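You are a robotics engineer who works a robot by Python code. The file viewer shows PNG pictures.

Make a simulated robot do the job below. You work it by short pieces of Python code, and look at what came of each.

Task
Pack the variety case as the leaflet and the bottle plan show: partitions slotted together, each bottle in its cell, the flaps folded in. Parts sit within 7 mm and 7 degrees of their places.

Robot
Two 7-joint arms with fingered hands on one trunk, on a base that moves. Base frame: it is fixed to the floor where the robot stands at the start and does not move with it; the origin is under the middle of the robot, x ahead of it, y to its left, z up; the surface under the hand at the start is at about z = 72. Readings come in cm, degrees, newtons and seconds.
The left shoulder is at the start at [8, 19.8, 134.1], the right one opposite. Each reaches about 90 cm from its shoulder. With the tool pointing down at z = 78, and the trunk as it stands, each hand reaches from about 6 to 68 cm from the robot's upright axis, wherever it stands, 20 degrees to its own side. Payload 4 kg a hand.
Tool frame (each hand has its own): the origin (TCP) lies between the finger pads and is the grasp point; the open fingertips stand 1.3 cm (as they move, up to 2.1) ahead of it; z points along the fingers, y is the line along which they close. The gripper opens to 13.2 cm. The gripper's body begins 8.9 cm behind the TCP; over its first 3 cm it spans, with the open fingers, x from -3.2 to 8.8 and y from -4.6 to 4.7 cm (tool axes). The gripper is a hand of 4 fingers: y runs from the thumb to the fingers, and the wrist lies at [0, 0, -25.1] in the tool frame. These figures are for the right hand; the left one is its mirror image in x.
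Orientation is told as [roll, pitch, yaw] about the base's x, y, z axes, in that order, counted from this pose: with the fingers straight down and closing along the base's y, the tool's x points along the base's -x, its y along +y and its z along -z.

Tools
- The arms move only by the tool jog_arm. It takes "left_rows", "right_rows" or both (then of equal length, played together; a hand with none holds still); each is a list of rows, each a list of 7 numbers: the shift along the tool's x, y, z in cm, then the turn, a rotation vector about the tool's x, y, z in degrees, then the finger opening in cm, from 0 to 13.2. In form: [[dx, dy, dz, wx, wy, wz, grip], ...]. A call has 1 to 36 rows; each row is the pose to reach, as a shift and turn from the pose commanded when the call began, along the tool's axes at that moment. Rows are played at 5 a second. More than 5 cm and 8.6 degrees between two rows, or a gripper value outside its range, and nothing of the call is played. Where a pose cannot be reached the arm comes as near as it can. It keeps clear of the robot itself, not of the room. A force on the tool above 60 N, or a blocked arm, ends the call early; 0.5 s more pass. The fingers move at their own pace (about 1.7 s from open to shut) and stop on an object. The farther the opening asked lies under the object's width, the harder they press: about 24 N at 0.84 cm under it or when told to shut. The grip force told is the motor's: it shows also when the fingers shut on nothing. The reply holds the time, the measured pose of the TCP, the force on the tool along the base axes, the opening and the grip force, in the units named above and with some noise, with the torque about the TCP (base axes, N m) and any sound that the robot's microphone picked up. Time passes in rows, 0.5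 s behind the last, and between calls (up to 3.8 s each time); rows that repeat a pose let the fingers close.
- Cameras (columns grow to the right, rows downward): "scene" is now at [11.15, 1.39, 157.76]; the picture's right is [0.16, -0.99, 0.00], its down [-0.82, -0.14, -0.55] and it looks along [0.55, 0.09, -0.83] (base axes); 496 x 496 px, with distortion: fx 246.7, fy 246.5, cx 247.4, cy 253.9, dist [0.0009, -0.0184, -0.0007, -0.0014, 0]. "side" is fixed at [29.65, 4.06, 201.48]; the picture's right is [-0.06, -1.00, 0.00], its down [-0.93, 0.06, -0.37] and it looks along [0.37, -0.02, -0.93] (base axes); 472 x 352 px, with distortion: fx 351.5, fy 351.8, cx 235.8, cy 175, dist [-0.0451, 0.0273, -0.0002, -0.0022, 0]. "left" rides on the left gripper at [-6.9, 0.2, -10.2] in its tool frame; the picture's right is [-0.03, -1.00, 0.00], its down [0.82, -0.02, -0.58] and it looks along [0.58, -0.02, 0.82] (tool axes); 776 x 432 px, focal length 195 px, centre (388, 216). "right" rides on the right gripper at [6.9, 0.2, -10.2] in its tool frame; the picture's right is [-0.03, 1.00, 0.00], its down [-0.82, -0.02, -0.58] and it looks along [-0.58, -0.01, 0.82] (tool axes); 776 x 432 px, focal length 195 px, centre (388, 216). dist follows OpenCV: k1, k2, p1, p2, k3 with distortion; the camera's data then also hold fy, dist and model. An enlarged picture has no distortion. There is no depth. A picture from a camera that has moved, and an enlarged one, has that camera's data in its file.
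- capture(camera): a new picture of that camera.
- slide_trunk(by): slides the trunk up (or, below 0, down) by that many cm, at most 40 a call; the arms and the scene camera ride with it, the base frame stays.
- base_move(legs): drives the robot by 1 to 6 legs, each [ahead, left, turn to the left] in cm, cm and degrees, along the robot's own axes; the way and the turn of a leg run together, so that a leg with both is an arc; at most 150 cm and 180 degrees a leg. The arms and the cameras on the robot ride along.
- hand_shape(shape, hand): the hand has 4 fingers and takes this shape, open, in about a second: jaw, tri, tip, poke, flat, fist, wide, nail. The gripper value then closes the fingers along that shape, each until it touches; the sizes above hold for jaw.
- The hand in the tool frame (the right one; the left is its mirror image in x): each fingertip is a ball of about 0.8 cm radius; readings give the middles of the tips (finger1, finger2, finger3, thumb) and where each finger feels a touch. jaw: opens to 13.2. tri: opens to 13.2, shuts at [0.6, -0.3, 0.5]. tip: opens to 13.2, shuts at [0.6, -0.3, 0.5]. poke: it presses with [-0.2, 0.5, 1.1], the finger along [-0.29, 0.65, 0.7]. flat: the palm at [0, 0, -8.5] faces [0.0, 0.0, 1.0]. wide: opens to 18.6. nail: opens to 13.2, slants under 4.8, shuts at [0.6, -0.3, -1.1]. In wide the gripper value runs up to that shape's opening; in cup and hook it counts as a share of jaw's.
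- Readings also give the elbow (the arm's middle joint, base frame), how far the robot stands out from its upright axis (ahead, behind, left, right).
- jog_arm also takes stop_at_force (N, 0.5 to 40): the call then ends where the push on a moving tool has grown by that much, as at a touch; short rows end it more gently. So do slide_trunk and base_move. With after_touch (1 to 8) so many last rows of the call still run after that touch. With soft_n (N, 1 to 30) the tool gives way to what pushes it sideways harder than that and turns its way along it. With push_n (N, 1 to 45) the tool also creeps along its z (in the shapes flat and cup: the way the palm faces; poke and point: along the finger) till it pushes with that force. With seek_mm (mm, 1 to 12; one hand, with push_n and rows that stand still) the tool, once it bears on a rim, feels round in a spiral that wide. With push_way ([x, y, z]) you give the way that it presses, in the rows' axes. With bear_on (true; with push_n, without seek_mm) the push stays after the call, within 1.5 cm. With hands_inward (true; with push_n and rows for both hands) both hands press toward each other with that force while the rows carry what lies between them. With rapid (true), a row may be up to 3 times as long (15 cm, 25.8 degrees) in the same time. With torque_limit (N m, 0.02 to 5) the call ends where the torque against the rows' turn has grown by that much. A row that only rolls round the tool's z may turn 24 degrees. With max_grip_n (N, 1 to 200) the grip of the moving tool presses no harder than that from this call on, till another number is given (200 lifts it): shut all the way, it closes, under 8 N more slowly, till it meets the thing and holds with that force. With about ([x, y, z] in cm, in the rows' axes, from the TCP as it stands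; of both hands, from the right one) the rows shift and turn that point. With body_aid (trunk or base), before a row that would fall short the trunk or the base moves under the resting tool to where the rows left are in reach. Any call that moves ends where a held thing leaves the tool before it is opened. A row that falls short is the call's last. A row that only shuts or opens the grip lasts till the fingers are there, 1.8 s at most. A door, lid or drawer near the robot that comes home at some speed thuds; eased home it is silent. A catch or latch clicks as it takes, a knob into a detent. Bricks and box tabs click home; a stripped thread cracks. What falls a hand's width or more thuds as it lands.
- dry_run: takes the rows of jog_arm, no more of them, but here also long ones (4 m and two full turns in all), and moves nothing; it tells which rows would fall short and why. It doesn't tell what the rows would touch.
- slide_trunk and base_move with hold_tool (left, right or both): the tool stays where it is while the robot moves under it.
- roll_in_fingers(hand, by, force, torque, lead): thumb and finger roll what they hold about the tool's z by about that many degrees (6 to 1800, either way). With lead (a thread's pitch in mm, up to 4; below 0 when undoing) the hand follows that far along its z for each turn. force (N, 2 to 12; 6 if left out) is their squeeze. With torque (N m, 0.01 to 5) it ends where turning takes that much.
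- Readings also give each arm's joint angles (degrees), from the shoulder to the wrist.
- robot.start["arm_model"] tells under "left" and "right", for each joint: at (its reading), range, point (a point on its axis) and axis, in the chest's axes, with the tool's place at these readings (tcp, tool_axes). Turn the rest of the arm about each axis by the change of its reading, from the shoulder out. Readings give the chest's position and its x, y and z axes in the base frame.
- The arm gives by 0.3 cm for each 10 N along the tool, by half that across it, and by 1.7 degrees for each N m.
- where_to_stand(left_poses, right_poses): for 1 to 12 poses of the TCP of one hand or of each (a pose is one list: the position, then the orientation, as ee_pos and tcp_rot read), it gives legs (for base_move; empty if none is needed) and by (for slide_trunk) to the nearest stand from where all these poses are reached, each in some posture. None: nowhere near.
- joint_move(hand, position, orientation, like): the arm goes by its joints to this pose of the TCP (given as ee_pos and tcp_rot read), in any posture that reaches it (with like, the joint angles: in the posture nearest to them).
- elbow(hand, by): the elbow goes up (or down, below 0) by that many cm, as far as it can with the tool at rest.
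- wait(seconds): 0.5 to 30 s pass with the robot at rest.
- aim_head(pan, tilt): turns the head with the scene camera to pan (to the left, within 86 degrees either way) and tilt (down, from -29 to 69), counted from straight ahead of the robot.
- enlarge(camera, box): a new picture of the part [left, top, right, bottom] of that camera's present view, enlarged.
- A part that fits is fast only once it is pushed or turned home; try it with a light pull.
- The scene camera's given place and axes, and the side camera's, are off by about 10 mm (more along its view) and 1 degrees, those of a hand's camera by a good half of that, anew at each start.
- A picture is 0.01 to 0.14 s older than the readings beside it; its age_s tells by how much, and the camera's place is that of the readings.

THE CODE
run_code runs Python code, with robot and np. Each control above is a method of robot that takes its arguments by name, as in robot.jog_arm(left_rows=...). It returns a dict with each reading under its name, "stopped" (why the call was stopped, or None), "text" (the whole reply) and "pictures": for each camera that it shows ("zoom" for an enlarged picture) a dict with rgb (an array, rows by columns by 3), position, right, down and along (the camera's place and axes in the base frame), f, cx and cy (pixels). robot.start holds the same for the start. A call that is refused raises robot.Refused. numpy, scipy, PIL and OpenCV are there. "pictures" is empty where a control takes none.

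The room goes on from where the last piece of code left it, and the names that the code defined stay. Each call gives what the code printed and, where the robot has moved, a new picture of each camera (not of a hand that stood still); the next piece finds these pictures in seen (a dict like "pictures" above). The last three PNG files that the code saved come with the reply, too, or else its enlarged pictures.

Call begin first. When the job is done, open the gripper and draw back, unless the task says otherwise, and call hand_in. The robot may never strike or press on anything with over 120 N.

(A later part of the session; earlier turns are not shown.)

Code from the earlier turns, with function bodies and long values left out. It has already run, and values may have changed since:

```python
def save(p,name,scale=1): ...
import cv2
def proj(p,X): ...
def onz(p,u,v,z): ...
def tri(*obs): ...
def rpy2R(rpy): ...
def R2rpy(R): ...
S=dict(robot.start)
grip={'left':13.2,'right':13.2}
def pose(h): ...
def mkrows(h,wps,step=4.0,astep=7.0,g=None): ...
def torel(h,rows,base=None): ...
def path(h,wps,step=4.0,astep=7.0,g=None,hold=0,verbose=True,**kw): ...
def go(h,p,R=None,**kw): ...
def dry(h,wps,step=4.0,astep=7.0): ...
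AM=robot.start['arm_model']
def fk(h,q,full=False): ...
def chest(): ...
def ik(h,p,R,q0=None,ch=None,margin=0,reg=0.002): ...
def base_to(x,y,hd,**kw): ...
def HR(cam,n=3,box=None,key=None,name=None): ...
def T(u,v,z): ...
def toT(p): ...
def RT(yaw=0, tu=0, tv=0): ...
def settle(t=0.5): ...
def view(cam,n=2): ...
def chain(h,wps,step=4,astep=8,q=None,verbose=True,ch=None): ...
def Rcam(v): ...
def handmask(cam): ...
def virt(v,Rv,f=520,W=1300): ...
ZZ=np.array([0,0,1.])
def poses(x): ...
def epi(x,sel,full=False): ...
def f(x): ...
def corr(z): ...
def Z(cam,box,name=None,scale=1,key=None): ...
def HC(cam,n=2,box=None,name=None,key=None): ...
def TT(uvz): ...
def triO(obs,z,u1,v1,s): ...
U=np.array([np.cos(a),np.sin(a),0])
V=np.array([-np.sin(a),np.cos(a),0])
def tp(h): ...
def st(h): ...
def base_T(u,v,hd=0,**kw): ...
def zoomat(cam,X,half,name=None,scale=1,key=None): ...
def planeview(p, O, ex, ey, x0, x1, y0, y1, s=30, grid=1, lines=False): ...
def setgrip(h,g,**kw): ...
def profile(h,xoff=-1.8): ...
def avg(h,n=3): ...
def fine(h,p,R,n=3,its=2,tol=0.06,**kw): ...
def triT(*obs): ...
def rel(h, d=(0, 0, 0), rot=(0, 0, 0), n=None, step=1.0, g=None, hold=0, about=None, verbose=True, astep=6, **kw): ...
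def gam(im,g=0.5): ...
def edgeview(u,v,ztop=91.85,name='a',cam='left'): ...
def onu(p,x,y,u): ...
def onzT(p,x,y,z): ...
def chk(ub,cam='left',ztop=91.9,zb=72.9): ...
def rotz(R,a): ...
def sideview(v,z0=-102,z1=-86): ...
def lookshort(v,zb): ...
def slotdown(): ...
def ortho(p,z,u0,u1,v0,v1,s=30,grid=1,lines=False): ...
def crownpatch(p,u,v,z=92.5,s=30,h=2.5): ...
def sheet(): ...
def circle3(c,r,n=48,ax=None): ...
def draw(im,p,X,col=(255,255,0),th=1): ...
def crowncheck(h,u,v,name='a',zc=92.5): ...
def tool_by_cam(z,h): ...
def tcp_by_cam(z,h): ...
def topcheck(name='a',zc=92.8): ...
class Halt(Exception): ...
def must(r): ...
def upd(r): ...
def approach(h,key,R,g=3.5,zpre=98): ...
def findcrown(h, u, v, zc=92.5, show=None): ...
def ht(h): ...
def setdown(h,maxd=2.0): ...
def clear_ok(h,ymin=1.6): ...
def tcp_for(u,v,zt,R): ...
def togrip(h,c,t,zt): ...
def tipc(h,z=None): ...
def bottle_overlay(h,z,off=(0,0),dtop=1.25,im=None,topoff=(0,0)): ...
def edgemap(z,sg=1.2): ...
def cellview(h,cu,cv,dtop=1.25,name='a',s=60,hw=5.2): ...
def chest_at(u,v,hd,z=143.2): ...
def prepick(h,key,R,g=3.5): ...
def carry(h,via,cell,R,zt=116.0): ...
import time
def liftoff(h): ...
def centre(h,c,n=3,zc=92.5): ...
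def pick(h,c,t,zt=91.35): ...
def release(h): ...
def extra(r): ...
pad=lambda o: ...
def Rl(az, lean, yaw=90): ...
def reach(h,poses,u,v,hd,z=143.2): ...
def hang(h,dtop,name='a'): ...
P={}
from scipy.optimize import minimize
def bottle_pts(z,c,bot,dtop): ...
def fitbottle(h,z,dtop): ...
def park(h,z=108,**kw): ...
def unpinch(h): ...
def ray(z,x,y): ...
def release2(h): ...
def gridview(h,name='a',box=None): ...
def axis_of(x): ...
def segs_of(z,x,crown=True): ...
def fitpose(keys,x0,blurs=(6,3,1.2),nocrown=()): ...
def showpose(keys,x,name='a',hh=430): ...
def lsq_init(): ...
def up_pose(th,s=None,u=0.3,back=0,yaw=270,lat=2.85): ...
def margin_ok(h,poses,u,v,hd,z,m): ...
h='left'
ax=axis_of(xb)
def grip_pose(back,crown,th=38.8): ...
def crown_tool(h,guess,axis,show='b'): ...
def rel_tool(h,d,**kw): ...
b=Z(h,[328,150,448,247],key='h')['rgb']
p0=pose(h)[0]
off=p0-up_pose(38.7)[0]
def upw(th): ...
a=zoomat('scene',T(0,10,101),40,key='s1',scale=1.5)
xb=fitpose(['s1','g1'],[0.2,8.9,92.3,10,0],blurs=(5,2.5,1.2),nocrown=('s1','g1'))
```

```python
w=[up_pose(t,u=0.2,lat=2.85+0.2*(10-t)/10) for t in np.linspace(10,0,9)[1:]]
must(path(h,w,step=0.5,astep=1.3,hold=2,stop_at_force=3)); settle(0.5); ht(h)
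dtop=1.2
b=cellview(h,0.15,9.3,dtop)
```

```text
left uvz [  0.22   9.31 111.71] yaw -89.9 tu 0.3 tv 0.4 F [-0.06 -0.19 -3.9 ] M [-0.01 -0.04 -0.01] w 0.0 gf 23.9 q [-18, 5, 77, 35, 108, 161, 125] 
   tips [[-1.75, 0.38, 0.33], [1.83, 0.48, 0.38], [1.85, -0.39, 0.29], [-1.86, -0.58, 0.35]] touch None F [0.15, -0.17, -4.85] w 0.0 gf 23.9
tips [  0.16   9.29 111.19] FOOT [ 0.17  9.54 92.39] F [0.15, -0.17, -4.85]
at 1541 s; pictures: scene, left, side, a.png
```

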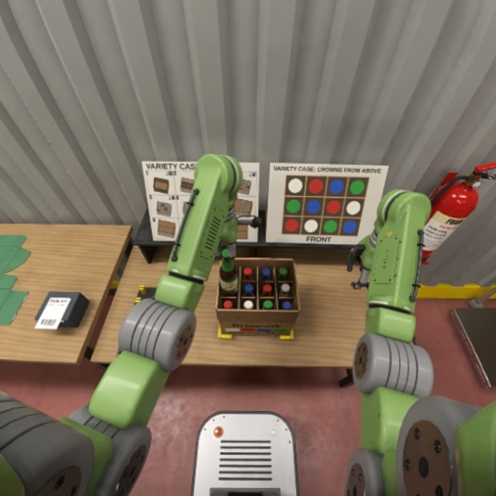

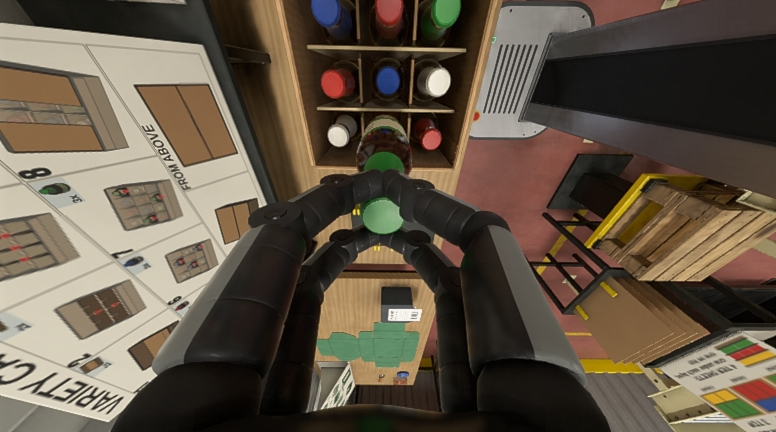

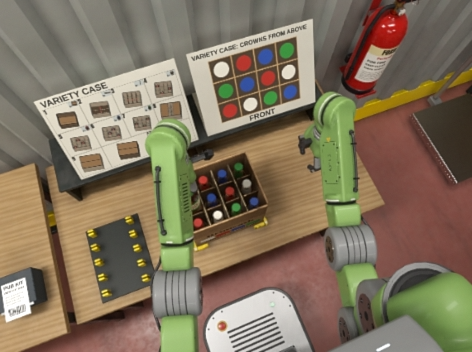

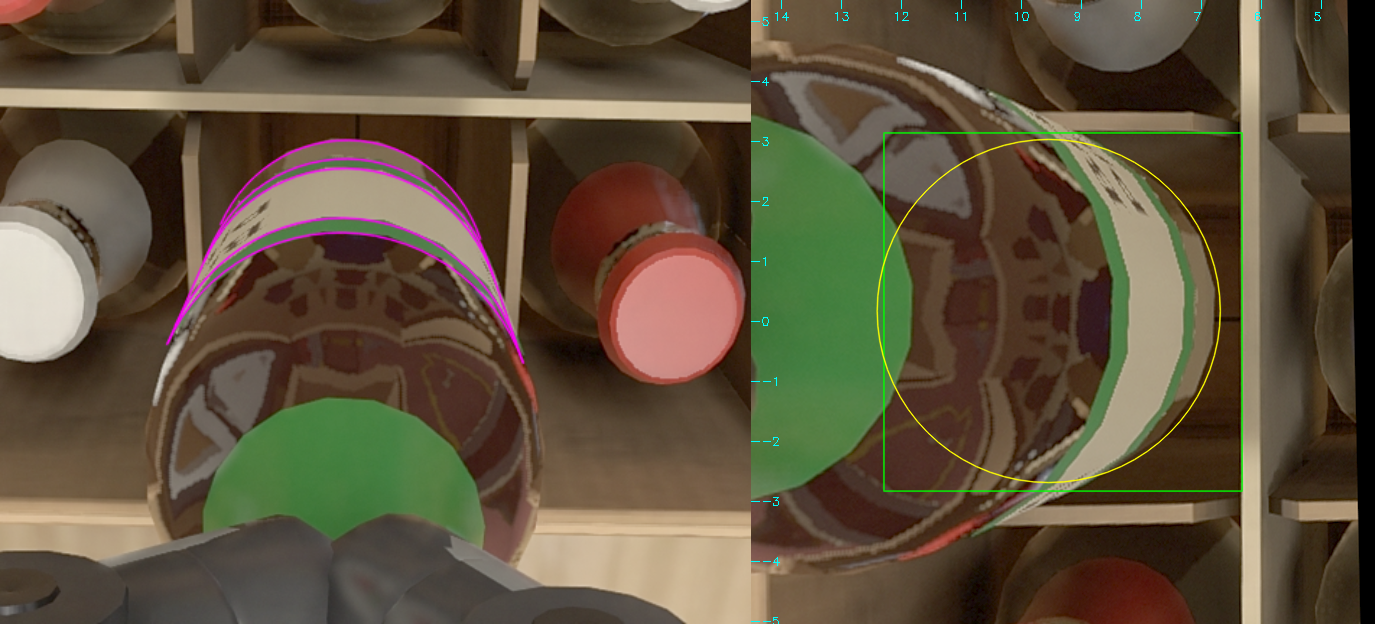

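```python
must(rel(h,(0,0,-2.0),step=0.2,stop_at_force=2,verbose=False)); settle(); print(S[h+'_mean force'])
c_=toT(tipc(h))
must(rel(h,(0,0,92.9-c_[2]),step=0.6,stop_at_force=2.5)); settle()
setdown(h)
release2(h)
must(rel(h,(0,0,8),step=2,verbose=False))
z=Z(h,[250,0,520,190],'b')
must(go(h,T(-8,36,108),RT(230),step=3,verbose=False))
topcheck()
```

```text
[-0.03, -0.02, -4.41]
left uvz [ 0.23  9.32 93.68] yaw -89.9 tu 0.2 tv 0.4 F [-0.24 -0.45 -3.4 ] M [ 0.02 -0.01  0.01] w 0.0 gf 24.1 q [-18, 9, 36, 59, 133, 129, 150] 
   >> left joints allow a turn about the tool's z of: [330.0, -20.0] | stopped in row 13 (left hand): the force on the tool changed by as much as was asked; the commanded pose now lies on the row's line, as far along as the tool got
left uvz [ 0.27  9.26 92.63] yaw -89.8 tu 0.2 tv 0.3 F [ 0.21  0.35 -0.7 ] M [0.01 0.06 0.  ] w 0.0 gf 24.6 q [-18, 9, 34, 58, 134, 127, 152] 
   tips [[-1.75, 0.38, 0.33], [1.83, 0.48, 0.38], [1.85, -0.39, 0.29], [-1.86, -0.58, 0.35]] touch None F [0.17, 0.4, -1.43] w 0.0 gf 24.6
   tips [[-1.75, 0.38, 0.33], [1.83, 0.48, 0.38], [1.85, -0.39, 0.29], [-1.86, -0.58, 0.35]] touch None F [0.26, -0.16, -4.46] w 0.0 gf 23.9
   tips [[-1.83, 1.05, 0.45], [1.75, 1.02, 0.57], [1.81, -1.09, 0.64], [-1.81, -1.07, 0.48]] touch [None, None, [1.15, -0.87, 0.64], [-1.2, -0.79, 0.58]] F [0.19, 0.71, 0.31] w 0.52 gf 0.1
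   tips [[-1.8, 1.42, 0.58], [1.85, 1.47, 0.43], [1.72, -1.56, 0.52], [-1.77, -1.5, 0.44]] touch None F [0.18, -0.09, -0.02] w 1.25 gf 0.0
   tips [[-1.79, 1.79, 0.52], [1.82, 1.9, 0.47], [1.81, -1.91, 0.54], [-1.83, -1.95, 0.52]] touch None F [-0.17, -0.19, 0.19] w 2.04 gf 0.1
   tips [[-1.76, 2.11, 0.6], [1.8, 2.05, 0.51], [1.78, -2.05, 0.63], [-1.84, -2.1, 0.42]] touch None F [-0.35, -0.18, 0.18] w 2.45 gf 0.0
left uvz [  0.24   9.44 100.66] yaw -89.8 tu 0.2 tv 0.3 F [-0.14 -0.79 -0.6 ] M [0.01 0.01 0.02] w 2.45 gf 0.1 q [-17, 7, 48, 57, 122, 145, 139]
at 1574 s; pictures: scene, left, side, b.png, a.png
```

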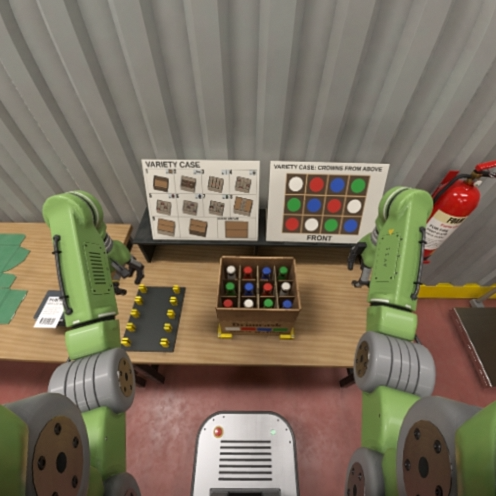

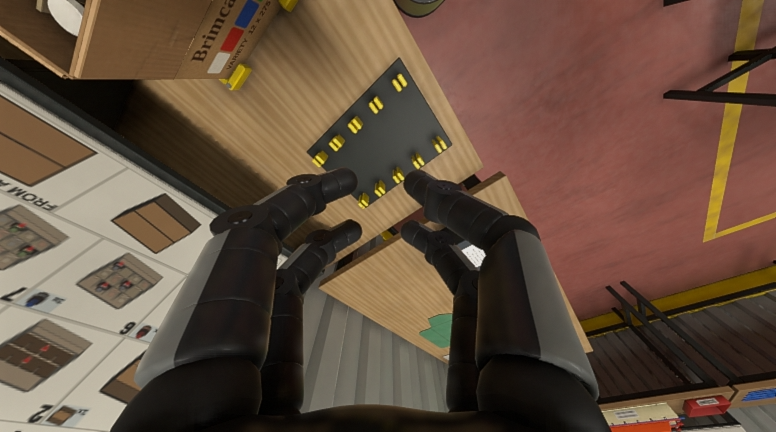

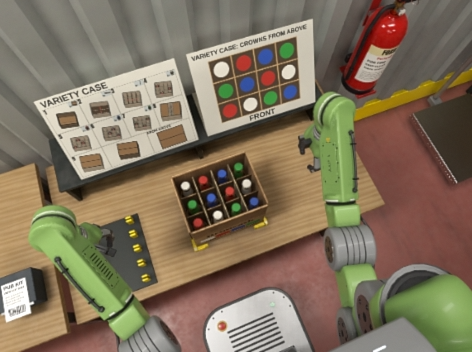

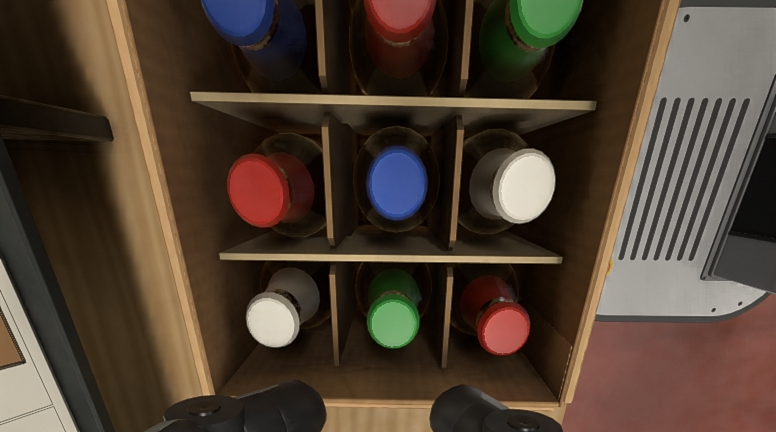

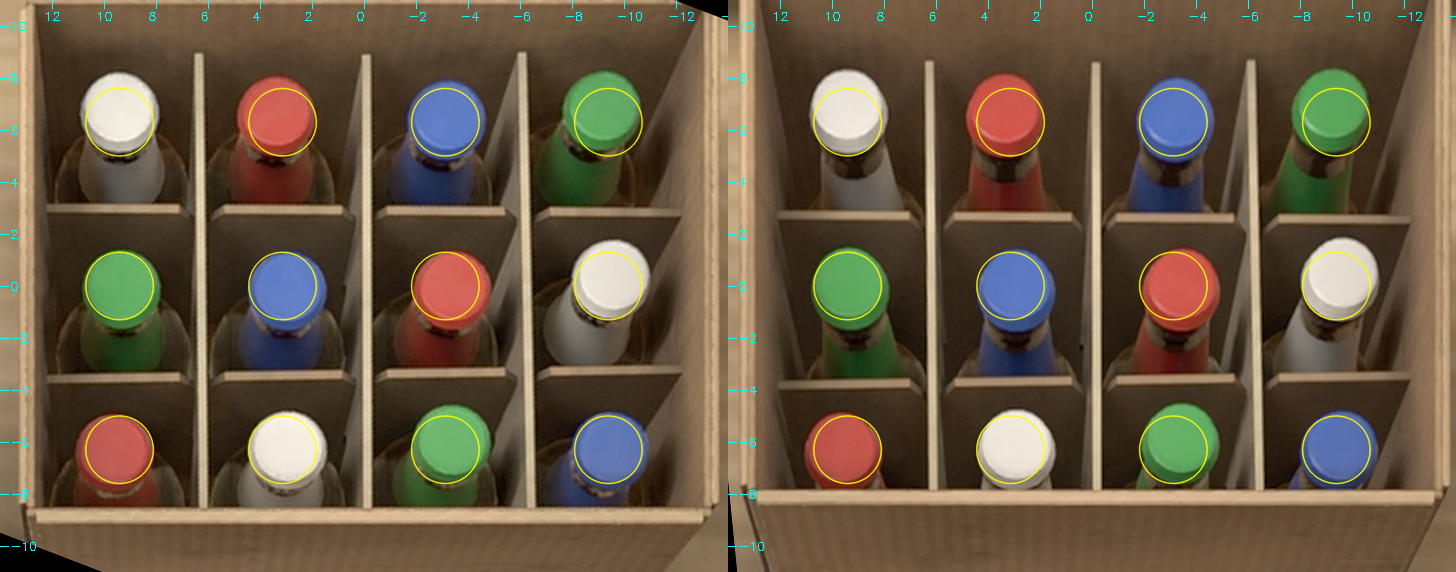

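```python
h='right'; r=upd(robot.slide_trunk(by=4)); settle()
R=RT(0); keys=[]
must(go(h,T(2,-18,111),RT(40),g=11,step=3,verbose=False))
for i,vv in enumerate((-7,7)):
    must(go(h,T(4,vv,112),R,step=3,hold=3,verbose=False)); settle(1.0)
    for j,box in enumerate(([230,0,420,170],[350,0,540,170])):
        pass
    z=Z(h,[210,0,560,195] if i==0 else [200,0,550,195],key='v%d'%i); keys.append('v%d'%i)
save(gam(np.vstack([P[k]['rgb'] for k in keys]),0.7),'a.png')
def fitcrown3(keys,c0):
    Gs=[]
    for k in keys:
        g=cv2.GaussianBlur(P[k]['rgb'].astype(np.float32),(0,0),1.2); gx=cv2.Sobel(g,cv2.CV_32F,1,0); gy=cv2.Sobel(g,cv2.CV_32F,0,1); G=np.sqrt((gx**2+gy**2).sum(2)); Gs.append(np.minimum(G,np.percentile(G,97)))
    def sc(c):
        s=0
        for k,G in zip(keys,Gs):
            pts=np.vstack([proj(P[k],circle3(T(c[0],c[1],c[2]-0.05),1.3)),proj(P[k],circle3(T(c[0],c[1],c[2]-0.6),1.48))]).astype(np.float32); o=cv2.convexHull(pts)[:,0]
            s+=cv2.remap(G,o[:,0:1].copy(),o[:,1:2].copy(),cv2.INTER_LINEAR).mean()
        return s
    best=max(((sc(np.array(c0)+[a,b,dz]),tuple(np.array(c0)+[a,b,dz])) for a in np.arange(-0.6,0.61,0.15) for b in np.arange(-0.6,0.61,0.15) for dz in np.arange(-0.4,1.21,0.2)))
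    x=np.array(best[1]); r=minimize(lambda c:-sc(c),x,method='Nelder-Mead',options=dict(initial_simplex=np.vstack([x,x+np.eye(3)*0.1]),xatol=0.005,fatol=0.05)); return r.x,-r.fun
for cu in (6.27,0,-6.27):
    print(' | '.join('%5.2f %5.2f %5.2f (%d)'%(*x,s) for x,s in (fitcrown3(keys,(cu+0.15,cv_-0.1,92.8)) for cv_ in (9.4,3.13,-3.13,-9.4))))
```

```text
6.81  9.38 93.01 (485) |  6.65  3.35 93.08 (332) |  6.48 -3.22 93.13 (340) |  6.82 -9.18 93.17 (283)
 0.02  9.29 93.08 (297) | -0.05  2.92 93.00 (336) | -0.04 -3.44 93.01 (336) |  0.38 -9.55 93.08 (509)
-6.33  9.60 92.97 (280) | -6.19  2.90 92.98 (465) | -5.95 -3.41 93.02 (296) | -6.24 -9.52 93.07 (324)
at 1584 s; pictures: scene, right, left, side, a.png
```

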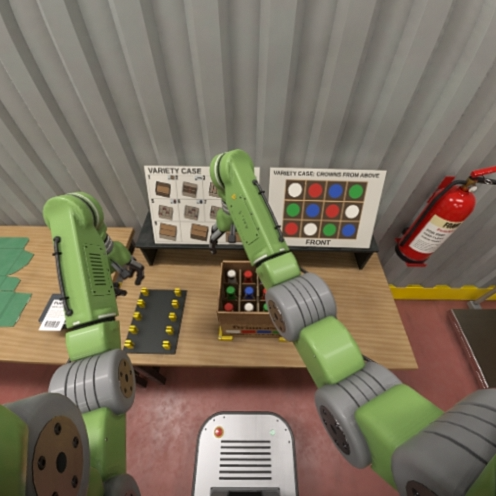

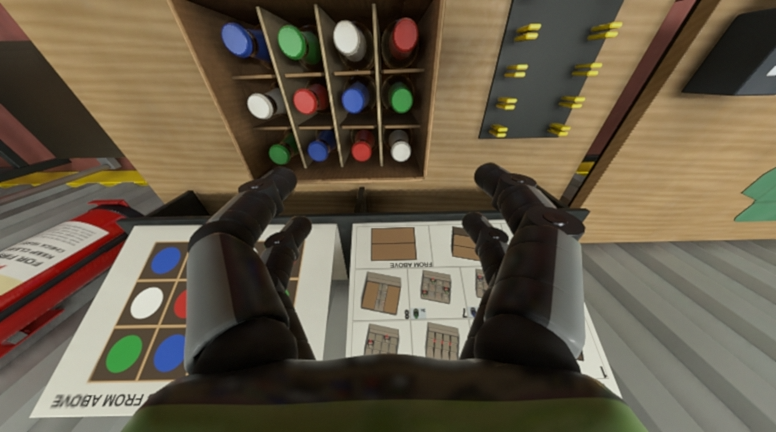

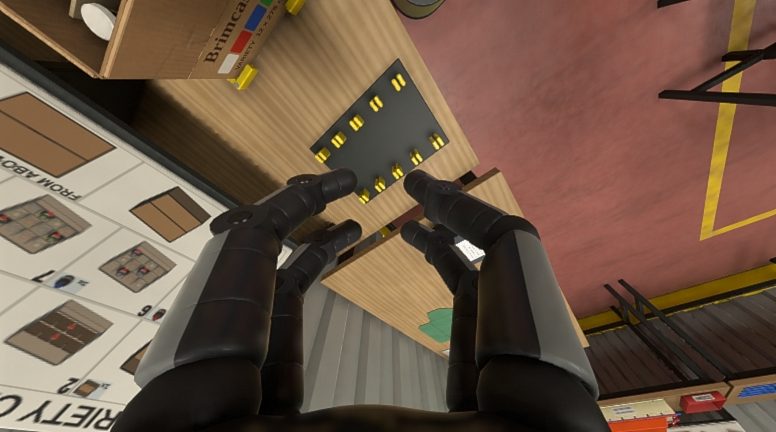

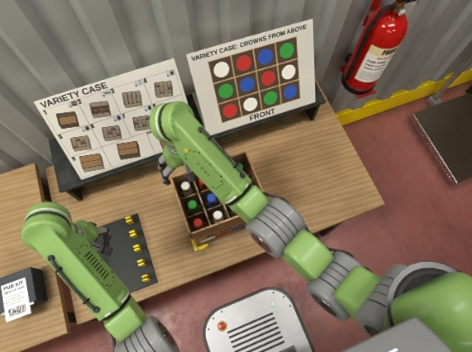

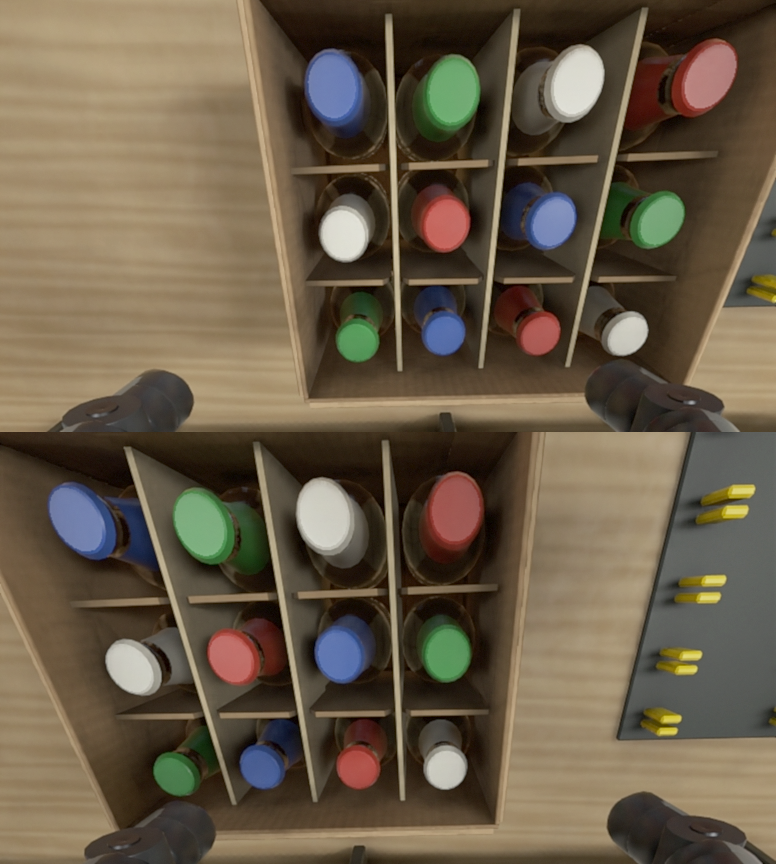

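```python
z=Z(h,[330,215,500,330],key='lf'); save(gam(z['rgb'][::-1,::-1],0.8),'a.png')
must(path(h,[(T(-8,-14,108),RT(0)),(T(-18,-13.3,102),RT(0,15)),(T(-18,-13.3,90),RT(0,15))],step=2.5,hold=3)); settle(1.0)
z=zoomat(h,T(-9.7,-13,90),70,key='f1'); save(gam(z['rgb'],0.7),'b.png'); print(toT(z['position']))
```

```text
right uvz [-18.03 -13.74  89.95] yaw -0.1 tu 15.1 tv 0.2 F [ 0.25  0.13 -0.3 ] M [ 0.   -0.03 -0.01] w 10.98 gf 0.0 q [-7, -47, 42, 103, 147, 100, 67] 
[-27.56 -13.59  98.36]
at 1590 s; pictures: scene, right, side, a.png, b.png
```

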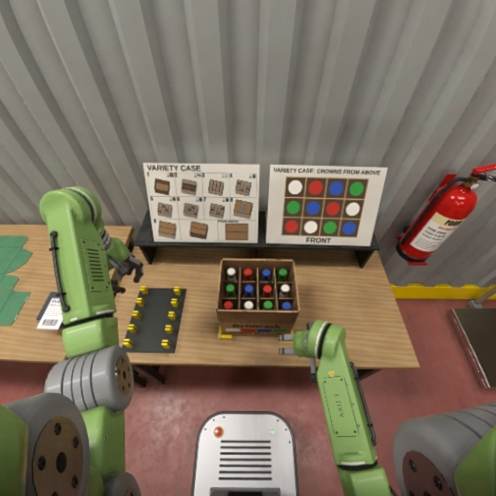

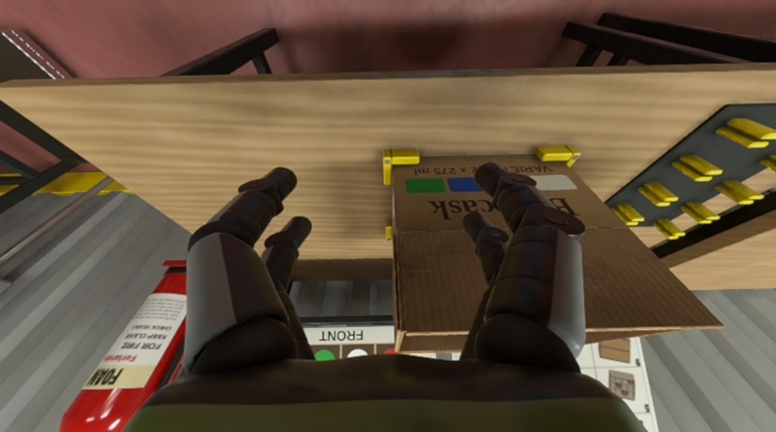

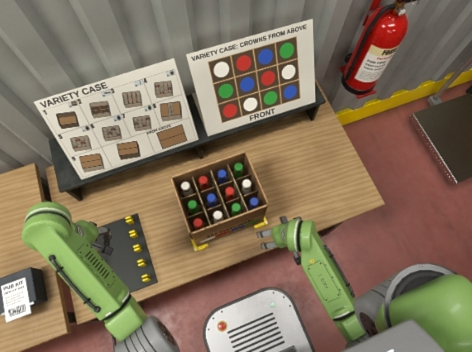

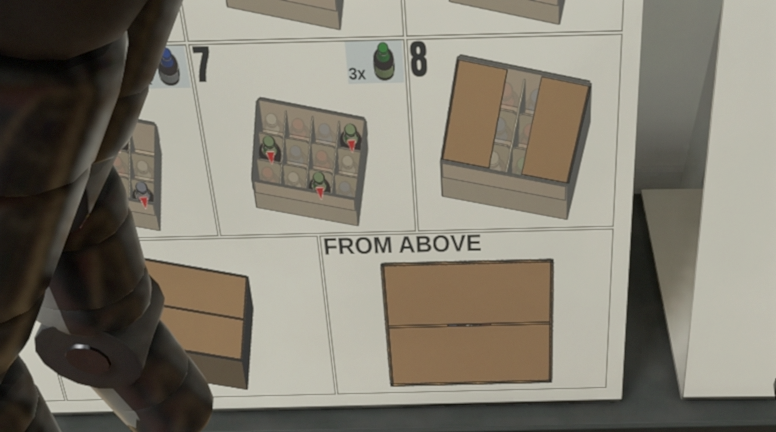

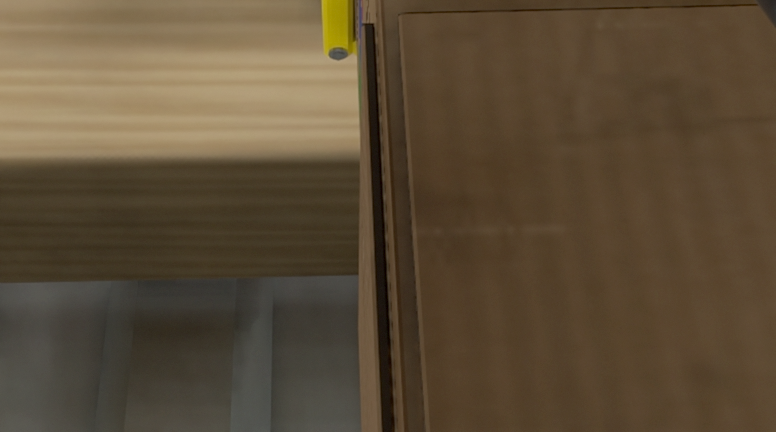

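```python
z1=zoomat(h,T(-9.7,-13,86.8),40,key='f1'); z2=zoomat(h,T(-9.7,-13,94.5),45,key='f2')
def frontview(key,u,v0,v1,z0,z1,s=100):
    z=P[key]; vs=np.arange(v1,v0,-1/s); zs=np.arange(z1,z0,-1/s); X=T(u,0,0)+vs[None,:,None]*V+zs[:,None,None]*ZZ
    px=proj(z,X.reshape(-1,3)).astype(np.float32).reshape(len(zs),len(vs),2); im=gam(cv2.remap(z['rgb'],px[...,0],px[...,1],cv2.INTER_CUBIC),0.55).copy()
    for k in np.arange(np.ceil(v0),v1): x=int((v1-k)*s); cv2.line(im,(x,0),(x,10),(0,255,255),1); cv2.putText(im,'%d'%k,(x-10,22),0,0.4,(0,255,255),1)
    for k in np.arange(np.ceil(z0),z1): y=int((z1-k)*s); cv2.line(im,(0,y),(10,y),(0,255,255),1); cv2.putText(im,'%d'%k,(12,y+4),0,0.4,(0,255,255),1)
    return im
save(np.hstack([frontview('f1',-9.5,-15,-11,84.5,89.5,120),frontview('f2',-9.5,-15,-11,92,97,120)]),'a.png')
```

```text
at 1590 s; pictures: a.png
```

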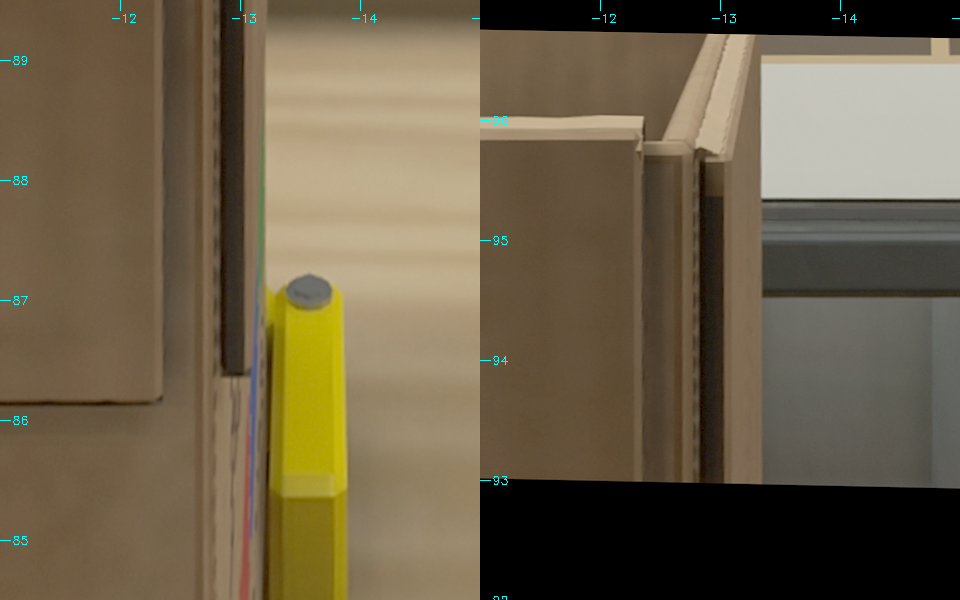

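```python
must(path(h,[(T(-18,-14,104),RT(0,15)),(T(-10,-16,110),RT(0,40))],step=3,hold=2))
r=upd(robot.hand_shape(shape='poke',hand='right')); settle(1.0); ht(h); print(grip)
p=pose(h)[0]
a=zoomat('scene',p,26,key='s1',scale=1.4); b=Z(h,[250,130,520,300],key='h1'); c=zoomat('side',p,35,key='sd',scale=1.4)
save(gam(a['rgb'],0.6),'a.png'); save(gam(b['rgb'],0.6),'b.png'); save(gam(c['rgb'],0.6),'c.png')
```

```text
right uvz [-10.07 -15.71 109.9 ] yaw 0.1 tu 39.8 tv -0.2 F [-0.44 -0.39  0.1 ] M [ 0.04 -0.    0.03] w 10.98 gf 0.0 q [-2, -46, 49, 124, 145, 106, 58] 
   tips [[1.79, 1.22, -3.3], [-1.84, 1.13, -3.29], [-1.85, -1.09, -3.26], [0.0, 0.04, 0.49]] touch None F [0.1, 0.22, -0.19] w 0.0 gf 0.0
{'left': 2.6, 'right': 11}
at 1595 s; pictures: scene, right, side, a.png, b.png, c.png
```

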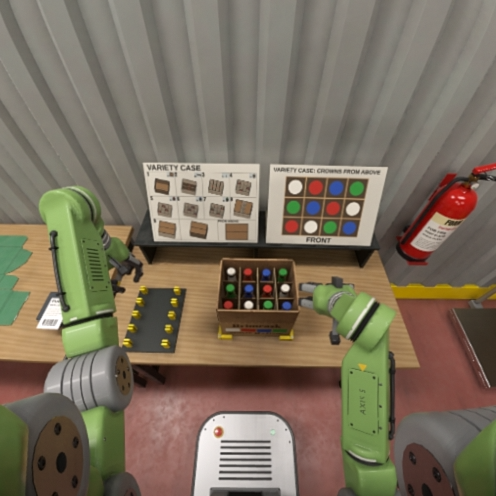

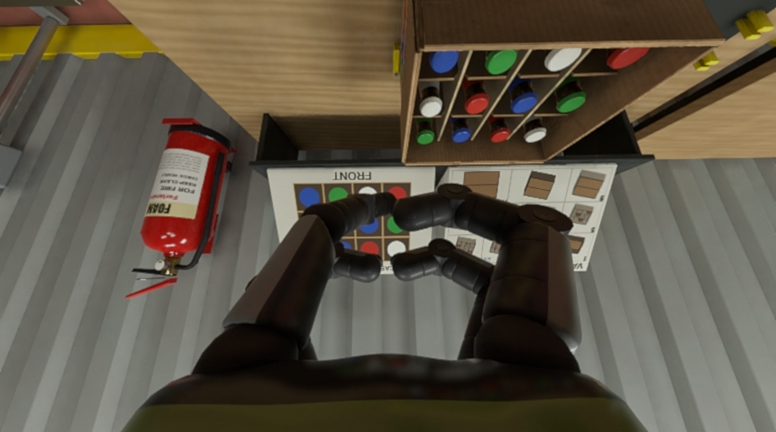

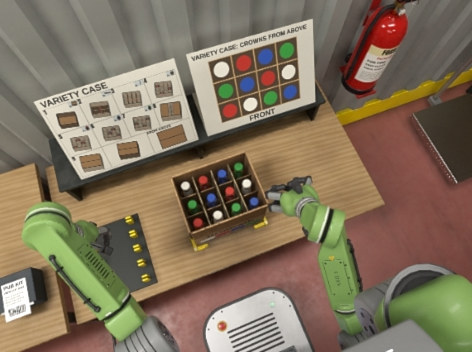

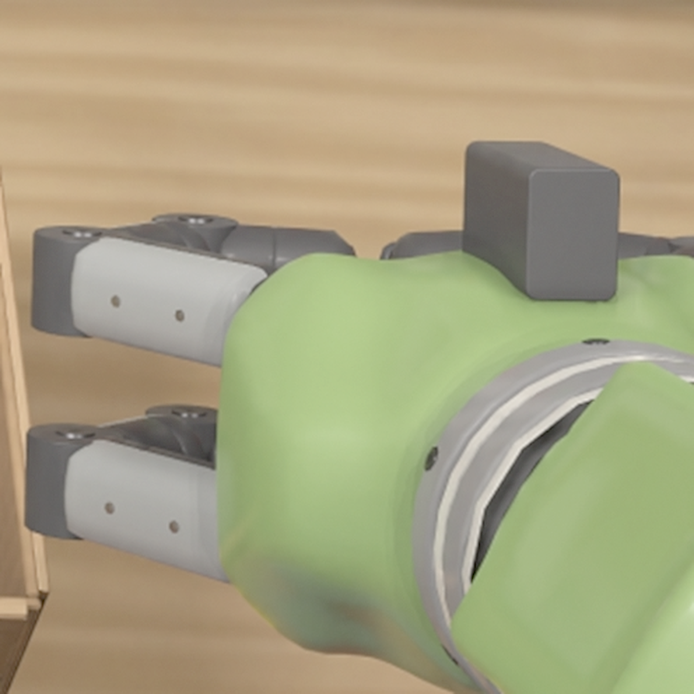

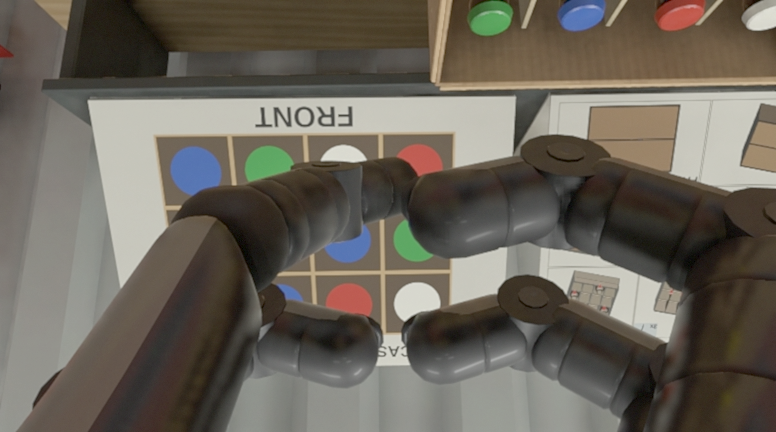

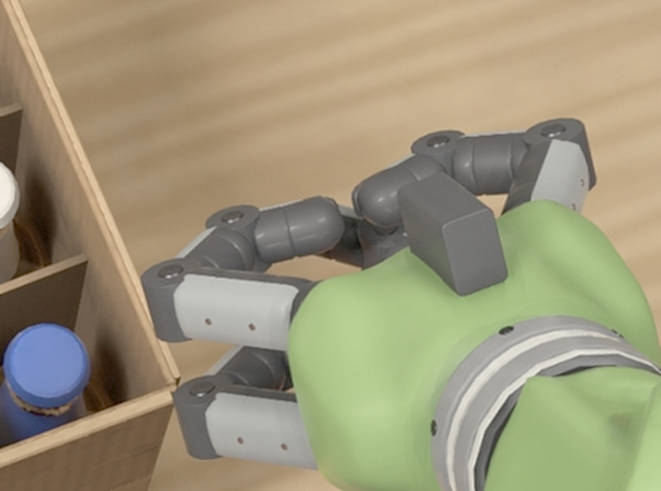

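```python
def Rp(az,be): return Rl(az,be,-90)
def tp_(u,v,z,R): return (tcp_for(u,v,z,R),R)
b=toT(np.array(S['chest position'])); print(b)
for az in (30,60,90):
  ps=[tp_(-6,-13.6,85.5,Rp(az,62)),tp_(-6,-20.5,95,Rp(az,60)),tp_(-6,-13.6,104,Rp(az,50)),tp_(-6,-6,97,Rp(az,30))]
  for st_ in [(-53,3),(-62,3),(-68,0)]:
    for z_ in (130,120):
        print(az,st_,z_,margin_ok('right',ps,*st_,0,z_,4))
```

```text
[-53.29   3.19 141.98]
30 (-53, 3) 130 (23.24, [[-16, -24, -12, 133, 160, 44, 168], [26, 5, -7, 143, 160, 142, 91], [15, -2, 9, 143, 160, 138, 105], [-9, -1, 13, 130, 131, 148, 105]])
30 (-53, 3) 120 (20.58, [[-3, -16, 4, 143, 160, 98, 133], [31, 9, 4, 143, 160, 156, 89], [16, -9, 47, 124, 148, 160, 95], [-9, -23, 71, 98, 121, 160, 96]])
30 (-62, 3) 130 (25.46, [[-12, -6, -12, 123, 160, 57, 159], [14, 15, -12, 135, 160, 123, 108], [10, 21, -12, 138, 160, 132, 110], [-7, 26, -16, 127, 138, 140, 109]])
30 (-62, 3) 120 (20.53, [[-1, 7, -12, 138, 160, 102, 129], [20, 24, -12, 139, 160, 140, 102], [12, 32, -6, 137, 145, 159, 98], [-7, 6, 47, 93, 122, 160, 95]])
30 (-68, 0) 130 (23.84, [[-13, 4, -12, 113, 160, 56, 160], [5, 19, -12, 126, 160, 108, 121], [3, 28, -12, 127, 160, 122, 118], [-10, 35, -16, 112, 144, 129, 118]])
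30 (-68, 0) 120 (19.42, [[-6, 14, -12, 127, 160, 92, 137], [11, 28, -12, 131, 160, 126, 113], [5, 38, -9, 126, 153, 141, 110], [-10, 39, -1, 108, 121, 160, 97]])
60 (-53, 3) 130 (25.69, [[30, 12, -12, 115, 160, 160, 38], [33, -4, 29, 98, 160, 160, 42], [21, -10, 44, 105, 160, 160, 62], [0, -11, 42, 103, 144, 153, 72]])
60 (-53, 3) 120 (20.02, [[23, 14, -12, 131, 160, 160, 56], [33, -25, 85, 63, 160, 160, 42], [21, -26, 91, 74, 160, 160, 62], [0, -29, 90, 72, 143, 155, 71]])
60 (-62, 3) 130 (30.99, [[25, 26, -12, 101, 160, 160, 40], [28, 31, -12, 106, 160, 160, 46], [18, 33, -12, 119, 160, 160, 65], [0, 32, -14, 116, 144, 153, 72]])
60 (-62, 3) 120 (23.68, [[21, 28, -12, 114, 160, 160, 55], [25, 22, 15, 101, 160, 160, 59], [17, 9, 55, 79, 160, 160, 68], [0, 4, 62, 70, 139, 159, 67]])
60 (-68, 0) 130 (37.04, [[12, 31, -12, 101, 160, 144, 63], [24, 38, -12, 97, 160, 160, 48], [11, 41, -12, 109, 160, 153, 71], [-3, 41, -15, 102, 154, 138, 83]])
60 (-68, 0) 120 (28.58, [[14, 36, -12, 107, 160, 154, 64], [21, 43, -12, 105, 160, 160, 60], [12, 50, -12, 110, 160, 160, 74], [-3, 54, -22, 107, 138, 160, 71]])
90 (-53, 3) 130 (11.35, [[26, 3, 41, 45, 160, 160, 2], [33, 0, 80, 6, 160, 160, -3], [21, -14, 91, 33, 160, 160, 20], [3, -24, 88, 49, 155, 145, 42]])
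90 (-53, 3) 120 (15.27, [[26, -7, 86, 10, 160, 160, 2], [30, 0, 91, 6, 160, 160, 6], [17, -5, 91, 35, 160, 160, 31], [3, -18, 91, 52, 146, 160, 37]])
90 (-62, 3) 130 (15.53, [[22, 41, -12, 63, 160, 160, 7], [28, 31, 38, 21, 160, 160, 2], [18, 14, 68, 26, 160, 160, 22], [2, 5, 65, 41, 157, 142, 44]])
90 (-62, 3) 120 (14.44, [[20, 23, 45, 28, 160, 160, 10], [26, 28, 64, 6, 160, 160, 8], [17, 21, 86, 6, 160, 160, 25], [2, 10, 88, 17, 152, 148, 41]])
90 (-68, 0) 130 (22.16, [[18, 46, -12, 62, 160, 160, 11], [22, 57, -12, 51, 160, 160, 10], [13, 37, 27, 49, 160, 160, 29], [-1, 33, 24, 58, 155, 144, 47]])
90 (-68, 0) 120 (17.7, [[15, 54, -12, 60, 160, 160, 18], [21, 50, 33, 13, 160, 160, 10], [13, 40, 57, 17, 160, 160, 29], [-1, 30, 58, 29, 153, 148, 45]])
at 1595 s; pictures: none, as the robot has not moved
```

```python
for k in ('point','axis','at'): print(k,np.round(AM['right'][k],2).tolist())
rng=np.random.default_rng(0)
def ik_multi(h,p,R,ch,n=6,m=3,q0=None):
    rg=np.array(AM[h]['range']); out=[]
    for i in range(n):
        q=(rg[:,0]+(rg[:,1]-rg[:,0])*rng.uniform(0.1,0.9,7)) if (i or q0 is None) else q0
        q,e,ea=ik(h,p,R,q,ch=ch,margin=m,reg=0.0005)
        if e+ea<0.5: out.append(np.round(q).astype(int))
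    return out
t0=time.time()
# wrist fixed 45 cm ahead of the right shoulder, 28 below it; vary the hand's direction
ch=chest_at(-60,0,0,128); W=T(-60+7.7+45,-19.85,100)
for be in (45,62,80):
    line=[]
    for az in (-120,-90,-60,-30,0,30,60,90,120):
        R=Rp(az,be); p=W+25.1*R[:,2]
        q,e,ea=min((ik('right',p,R,np.r_[0,0,50,60,145,110,j],ch=ch,margin=3) for j in (-100,0,100)),key=lambda t:t[1]+t[2])
        line.append('%4d:%4.1f'%(az,e+ea))
    print(be,' '.join(line))
for az in (-90,60,90):
    R=Rp(az,62); print(az,[q.tolist() for q in ik_multi('right',W+25.1*R[:,2],R,ch,n=12)])
print(time.time()-t0)
```

```text
point [[7.7, -19.85, 10.02], [7.72, -19.85, 0.02], [11.46, -19.89, -16.35], [28.32, -20.17, -19.66], [38.62, -20.34, -18.2], [56.89, -20.65, -8.37], [56.91, -20.64, -15.37]]
axis [[0.0, 0.0, -1.0], [-0.02, -1.0, -0.0], [-0.02, -1.0, -0.0], [-0.02, -1.0, -0.0], [0.88, -0.01, 0.47], [0.84, 0.22, -0.5], [0.0, 0.0, -1.0]]
at [0.94, 12.77, 53.91, 51.49, 105.7, 164.02, 14.76]
45 -120: 0.0  -90: 0.0  -60: 0.0  -30: 0.0    0: 0.4   30:14.0   60: 0.0   90:14.8  120: 0.0
62 -120: 0.0  -90: 0.0  -60: 0.0  -30: 0.0    0: 2.9   30: 0.0   60: 0.0   90:25.4  120: 6.5
80 -120: 0.0  -90: 0.0  -60: 0.0  -30: 0.0    0: 0.0   30: 0.0   60: 0.0   90:40.0  120:24.8
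-90 [[0, -5, 74, 11, 85, 103, -114], [0, 0, 45, 48, -26, -112, 124], [0, 16, 6, 79, 78, 117, -139], [0, 30, -22, 93, -23, -117, 119], [0, -5, 72, 14, 85, 104, -115]]
60 [[0, 16, 6, 79, -149, 83, 91], [0, 10, 19, 70, 78, -82, -43], [0, -4, 77, 5, 83, -68, -68], [0, 5, 30, 62, 79, -80, -45], [0, 16, 6, 79, 78, -83, -41], [0, 0, 45, 48, 79, -77, -50], [0, -3, 53, 40, 79, -76, -53], [0, 10, 20, 69, 78, -82, -43]]
90 [[0, -5, 65, 25, -152, 107, 52], [0, 3, 35, 58, -155, 114, 58], [0, 6, 29, 63, 100, -115, -45], [0, 14, 10, 76, -157, 117, 60], [0, 23, -7, 87, -157, 118, 61], [0, 7, 27, 65, 100, -115, -45], [0, 1, 42, 52, 99, -112, -49], [0, -5, 74, 11, 95, -103, -66]]
18.1727352142334
at 1595 s; pictures: none, as the robot has not moved
```

```python
def chk(h,poses,u,v,z,m=4,hd=0):
    ch=chest_at(u,v,hd,z); worst=0; qs=[]
    for i,(p,R) in enumerate(poses):
        if i==0: q,e,ea=min((ik(h,p,R,np.r_[0,0,50,60,120,110,j],ch=ch,margin=m) for j in (-120,0,120)),key=lambda t:t[1]+t[2]+0.001*abs(t[0][4]-120)+0.001*abs(t[0][5]-110))
        else: q,e,ea=ik(h,p,R,q,ch=ch,margin=m)
        worst=max(worst,e+ea); qs.append(np.round(q).astype(int).tolist())
    return round(float(worst),2),qs
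for az in (-45,-70,-90):
  ps=[tp_(-2,18,95,Rp(az,50)),tp_(-2,13.6,85.5,Rp(az,62)),tp_(-2,20.5,95,Rp(az,60)),tp_(-2,13.6,104,Rp(az,45)),tp_(-2,6,97,Rp(az,28))]
  for st_ in [(-54,20),(-52,32)]:
    for z_ in (132,125):
        print(az,st_,z_,chk('right',ps,*st_,z_))
st('right')
```

```text
-45 (-54, 20) 132 (0.0, [[-46, -13, 85, 20, 93, 113, -128], [-46, -12, 68, 19, 86, 101, -107], [-52, -4, 76, 14, 82, 115, -121], [-40, -20, 91, 41, 89, 127, -154], [-22, -27, 89, 50, 112, 121, -161]])
-45 (-54, 20) 125 (4.48, [[-46, -13, 91, 24, 87, 122, -141], [-46, -19, 78, 27, 83, 108, -120], [-52, -7, 84, 19, 77, 122, -134], [-40, -14, 91, 44, 79, 138, -168], [-23, -24, 91, 52, 105, 131, -168]])
-45 (-52, 32) 132 (3.03, [[-35, -42, 91, 48, 98, 105, -135], [-34, -38, 73, 44, 90, 89, -111], [-42, -36, 86, 42, 86, 107, -127], [-26, -42, 91, 68, 97, 120, -163], [-5, -42, 91, 62, 122, 110, -168]])
-45 (-52, 32) 125 (11.19, [[-35, -40, 91, 59, 91, 117, -151], [-34, -42, 74, 59, 89, 97, -126], [-42, -37, 88, 53, 81, 116, -143], [-27, -38, 91, 73, 91, 124, -168], [-8, -42, 91, 69, 116, 116, -168]])
-70 (-54, 20) 132 (0.0, [[-44, 17, 64, 6, 83, 134, -122], [-44, 23, 37, 9, 82, 124, -104], [-48, 31, 44, 6, 73, 140, -120], [-39, 5, 87, 10, 76, 145, -143], [-23, -13, 88, 31, 102, 133, -144]])
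-70 (-54, 20) 125 (0.01, [[-44, 16, 73, 6, 73, 146, -136], [-44, 13, 56, 11, 73, 134, -119], [-48, 27, 57, 6, 61, 151, -137], [-39, 10, 91, 8, 62, 159, -161], [-23, -9, 90, 34, 86, 151, -163]])
-70 (-52, 32) 132 (0.0, [[-34, -16, 91, 15, 86, 126, -125], [-33, -10, 69, 14, 83, 114, -106], [-40, -6, 83, 6, 76, 130, -121], [-27, -21, 91, 42, 75, 143, -158], [-8, -25, 83, 55, 103, 132, -160]])
-70 (-52, 32) 125 (4.73, [[-34, -16, 91, 28, 74, 141, -146], [-33, -17, 74, 30, 75, 125, -125], [-40, -9, 87, 18, 64, 143, -141], [-27, -16, 91, 44, 66, 150, -168], [-8, -24, 91, 52, 95, 141, -168]])
-90 (-54, 20) 132 (22.48, [[-40, 41, 35, 6, 77, 151, -119], [-39, 59, -12, 19, 84, 135, -99], [-44, 69, -12, 19, 69, 156, -118], [-35, 92, -22, 6, 86, 144, -112], [-22, 88, -22, 6, 112, 122, -105]])
-90 (-54, 20) 125 (24.48, [[-40, 38, 47, 6, 66, 160, -133], [-39, 45, 18, 12, 66, 153, -120], [-44, 88, -22, 6, 73, 152, -113], [-34, 99, -22, 6, 72, 160, -130], [-21, 96, -22, 6, 105, 134, -116]])
-90 (-52, 32) 132 (0.13, [[-31, 6, 75, 6, 77, 145, -125], [-30, 16, 46, 10, 79, 133, -107], [-36, 18, 58, 6, 62, 156, -130], [-25, -3, 91, 15, 63, 160, -153], [-8, -14, 82, 42, 93, 144, -150]])
-90 (-52, 32) 125 (5.24, [[-31, 6, 84, 6, 62, 160, -144], [-30, 7, 61, 14, 66, 145, -126], [-35, 12, 73, 6, 54, 160, -142], [-24, 9, 91, 6, 61, 160, -156], [-8, -12, 91, 37, 78, 160, -167]])
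right uvz [-10.08 -15.71 109.88] yaw 0.1 tu 39.8 tv -0.2 F [ 0.32 -0.31  0.3 ] M [ 0.05  0.03 -0.02] w 0.0 gf 0.0 q [-2, -46, 49, 124, 145, 106, 58]
at 1595 s; pictures: none, as the robot has not moved
```

```python
b=toT(np.array(S['chest position']))
must(go('left',T(b[0]+28,b[1]+60,110),RT(190),step=3))
must(base_T(-53,29))
h='right'; R=Rp(-75,66)
wps=[(T(-6,14,110),RT(70,15)),(T(-2,20,108),RT(140,5,-15)),tp_(-1,22,104,Rp(-75,45))]
print(dry(h,wps[:2])); print(chk(h,wps+[tp_(-1,18,93,R)],-53,29,142))
print(chk(h,[tp_(-1,22,96,Rp(-75,45)),tp_(-1,17.6,85,R),tp_(-1,13.6,85,R),tp_(-1,20.5,95,Rp(-75,60)),tp_(-1,13.6,104,Rp(-75,45)),tp_(-1,6,97,Rp(-75,28))],-53,29,133))
```

```text
left uvz [-25.28  63.18 110.04] yaw -169.9 tu -0.1 tv -0.2 F [-0.34 -0.42 -0.8 ] M [ 0.01 -0.03  0.03] w 2.45 gf 0.0 q [62, -5, 87, 32, 118, 150, -25] 
base [5.73, 18.52, 17.0] chest [5.9, 19.1, 141.98] None
  base in T [-53.51  29.32 141.9 ] None
every row is in reach
right fingertips at the last pose, as now bent (base frame): [[58.5, 24.4, 111.8], [55.2, 25.7, 110.9], [56.1, 27.7, 110.6], [57.9, 25.2, 107.5]]
(0.01, [[-8, -33, 83, 75, 123, 142, -28], [-23, -9, 88, 30, 109, 141, -87], [-37, 8, 74, 6, 90, 132, -120], [-40, 29, 25, 9, 80, 122, -97]])
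(0.0, [[-37, 8, 75, 6, 88, 133, -122], [-39, 25, 32, 8, 79, 123, -100], [-35, 14, 43, 11, 79, 121, -102], [-40, 13, 62, 6, 74, 136, -120], [-29, -8, 91, 21, 77, 142, -146], [-12, -18, 87, 38, 105, 129, -148]])
at 1602 s; pictures: scene, right, left, side
```

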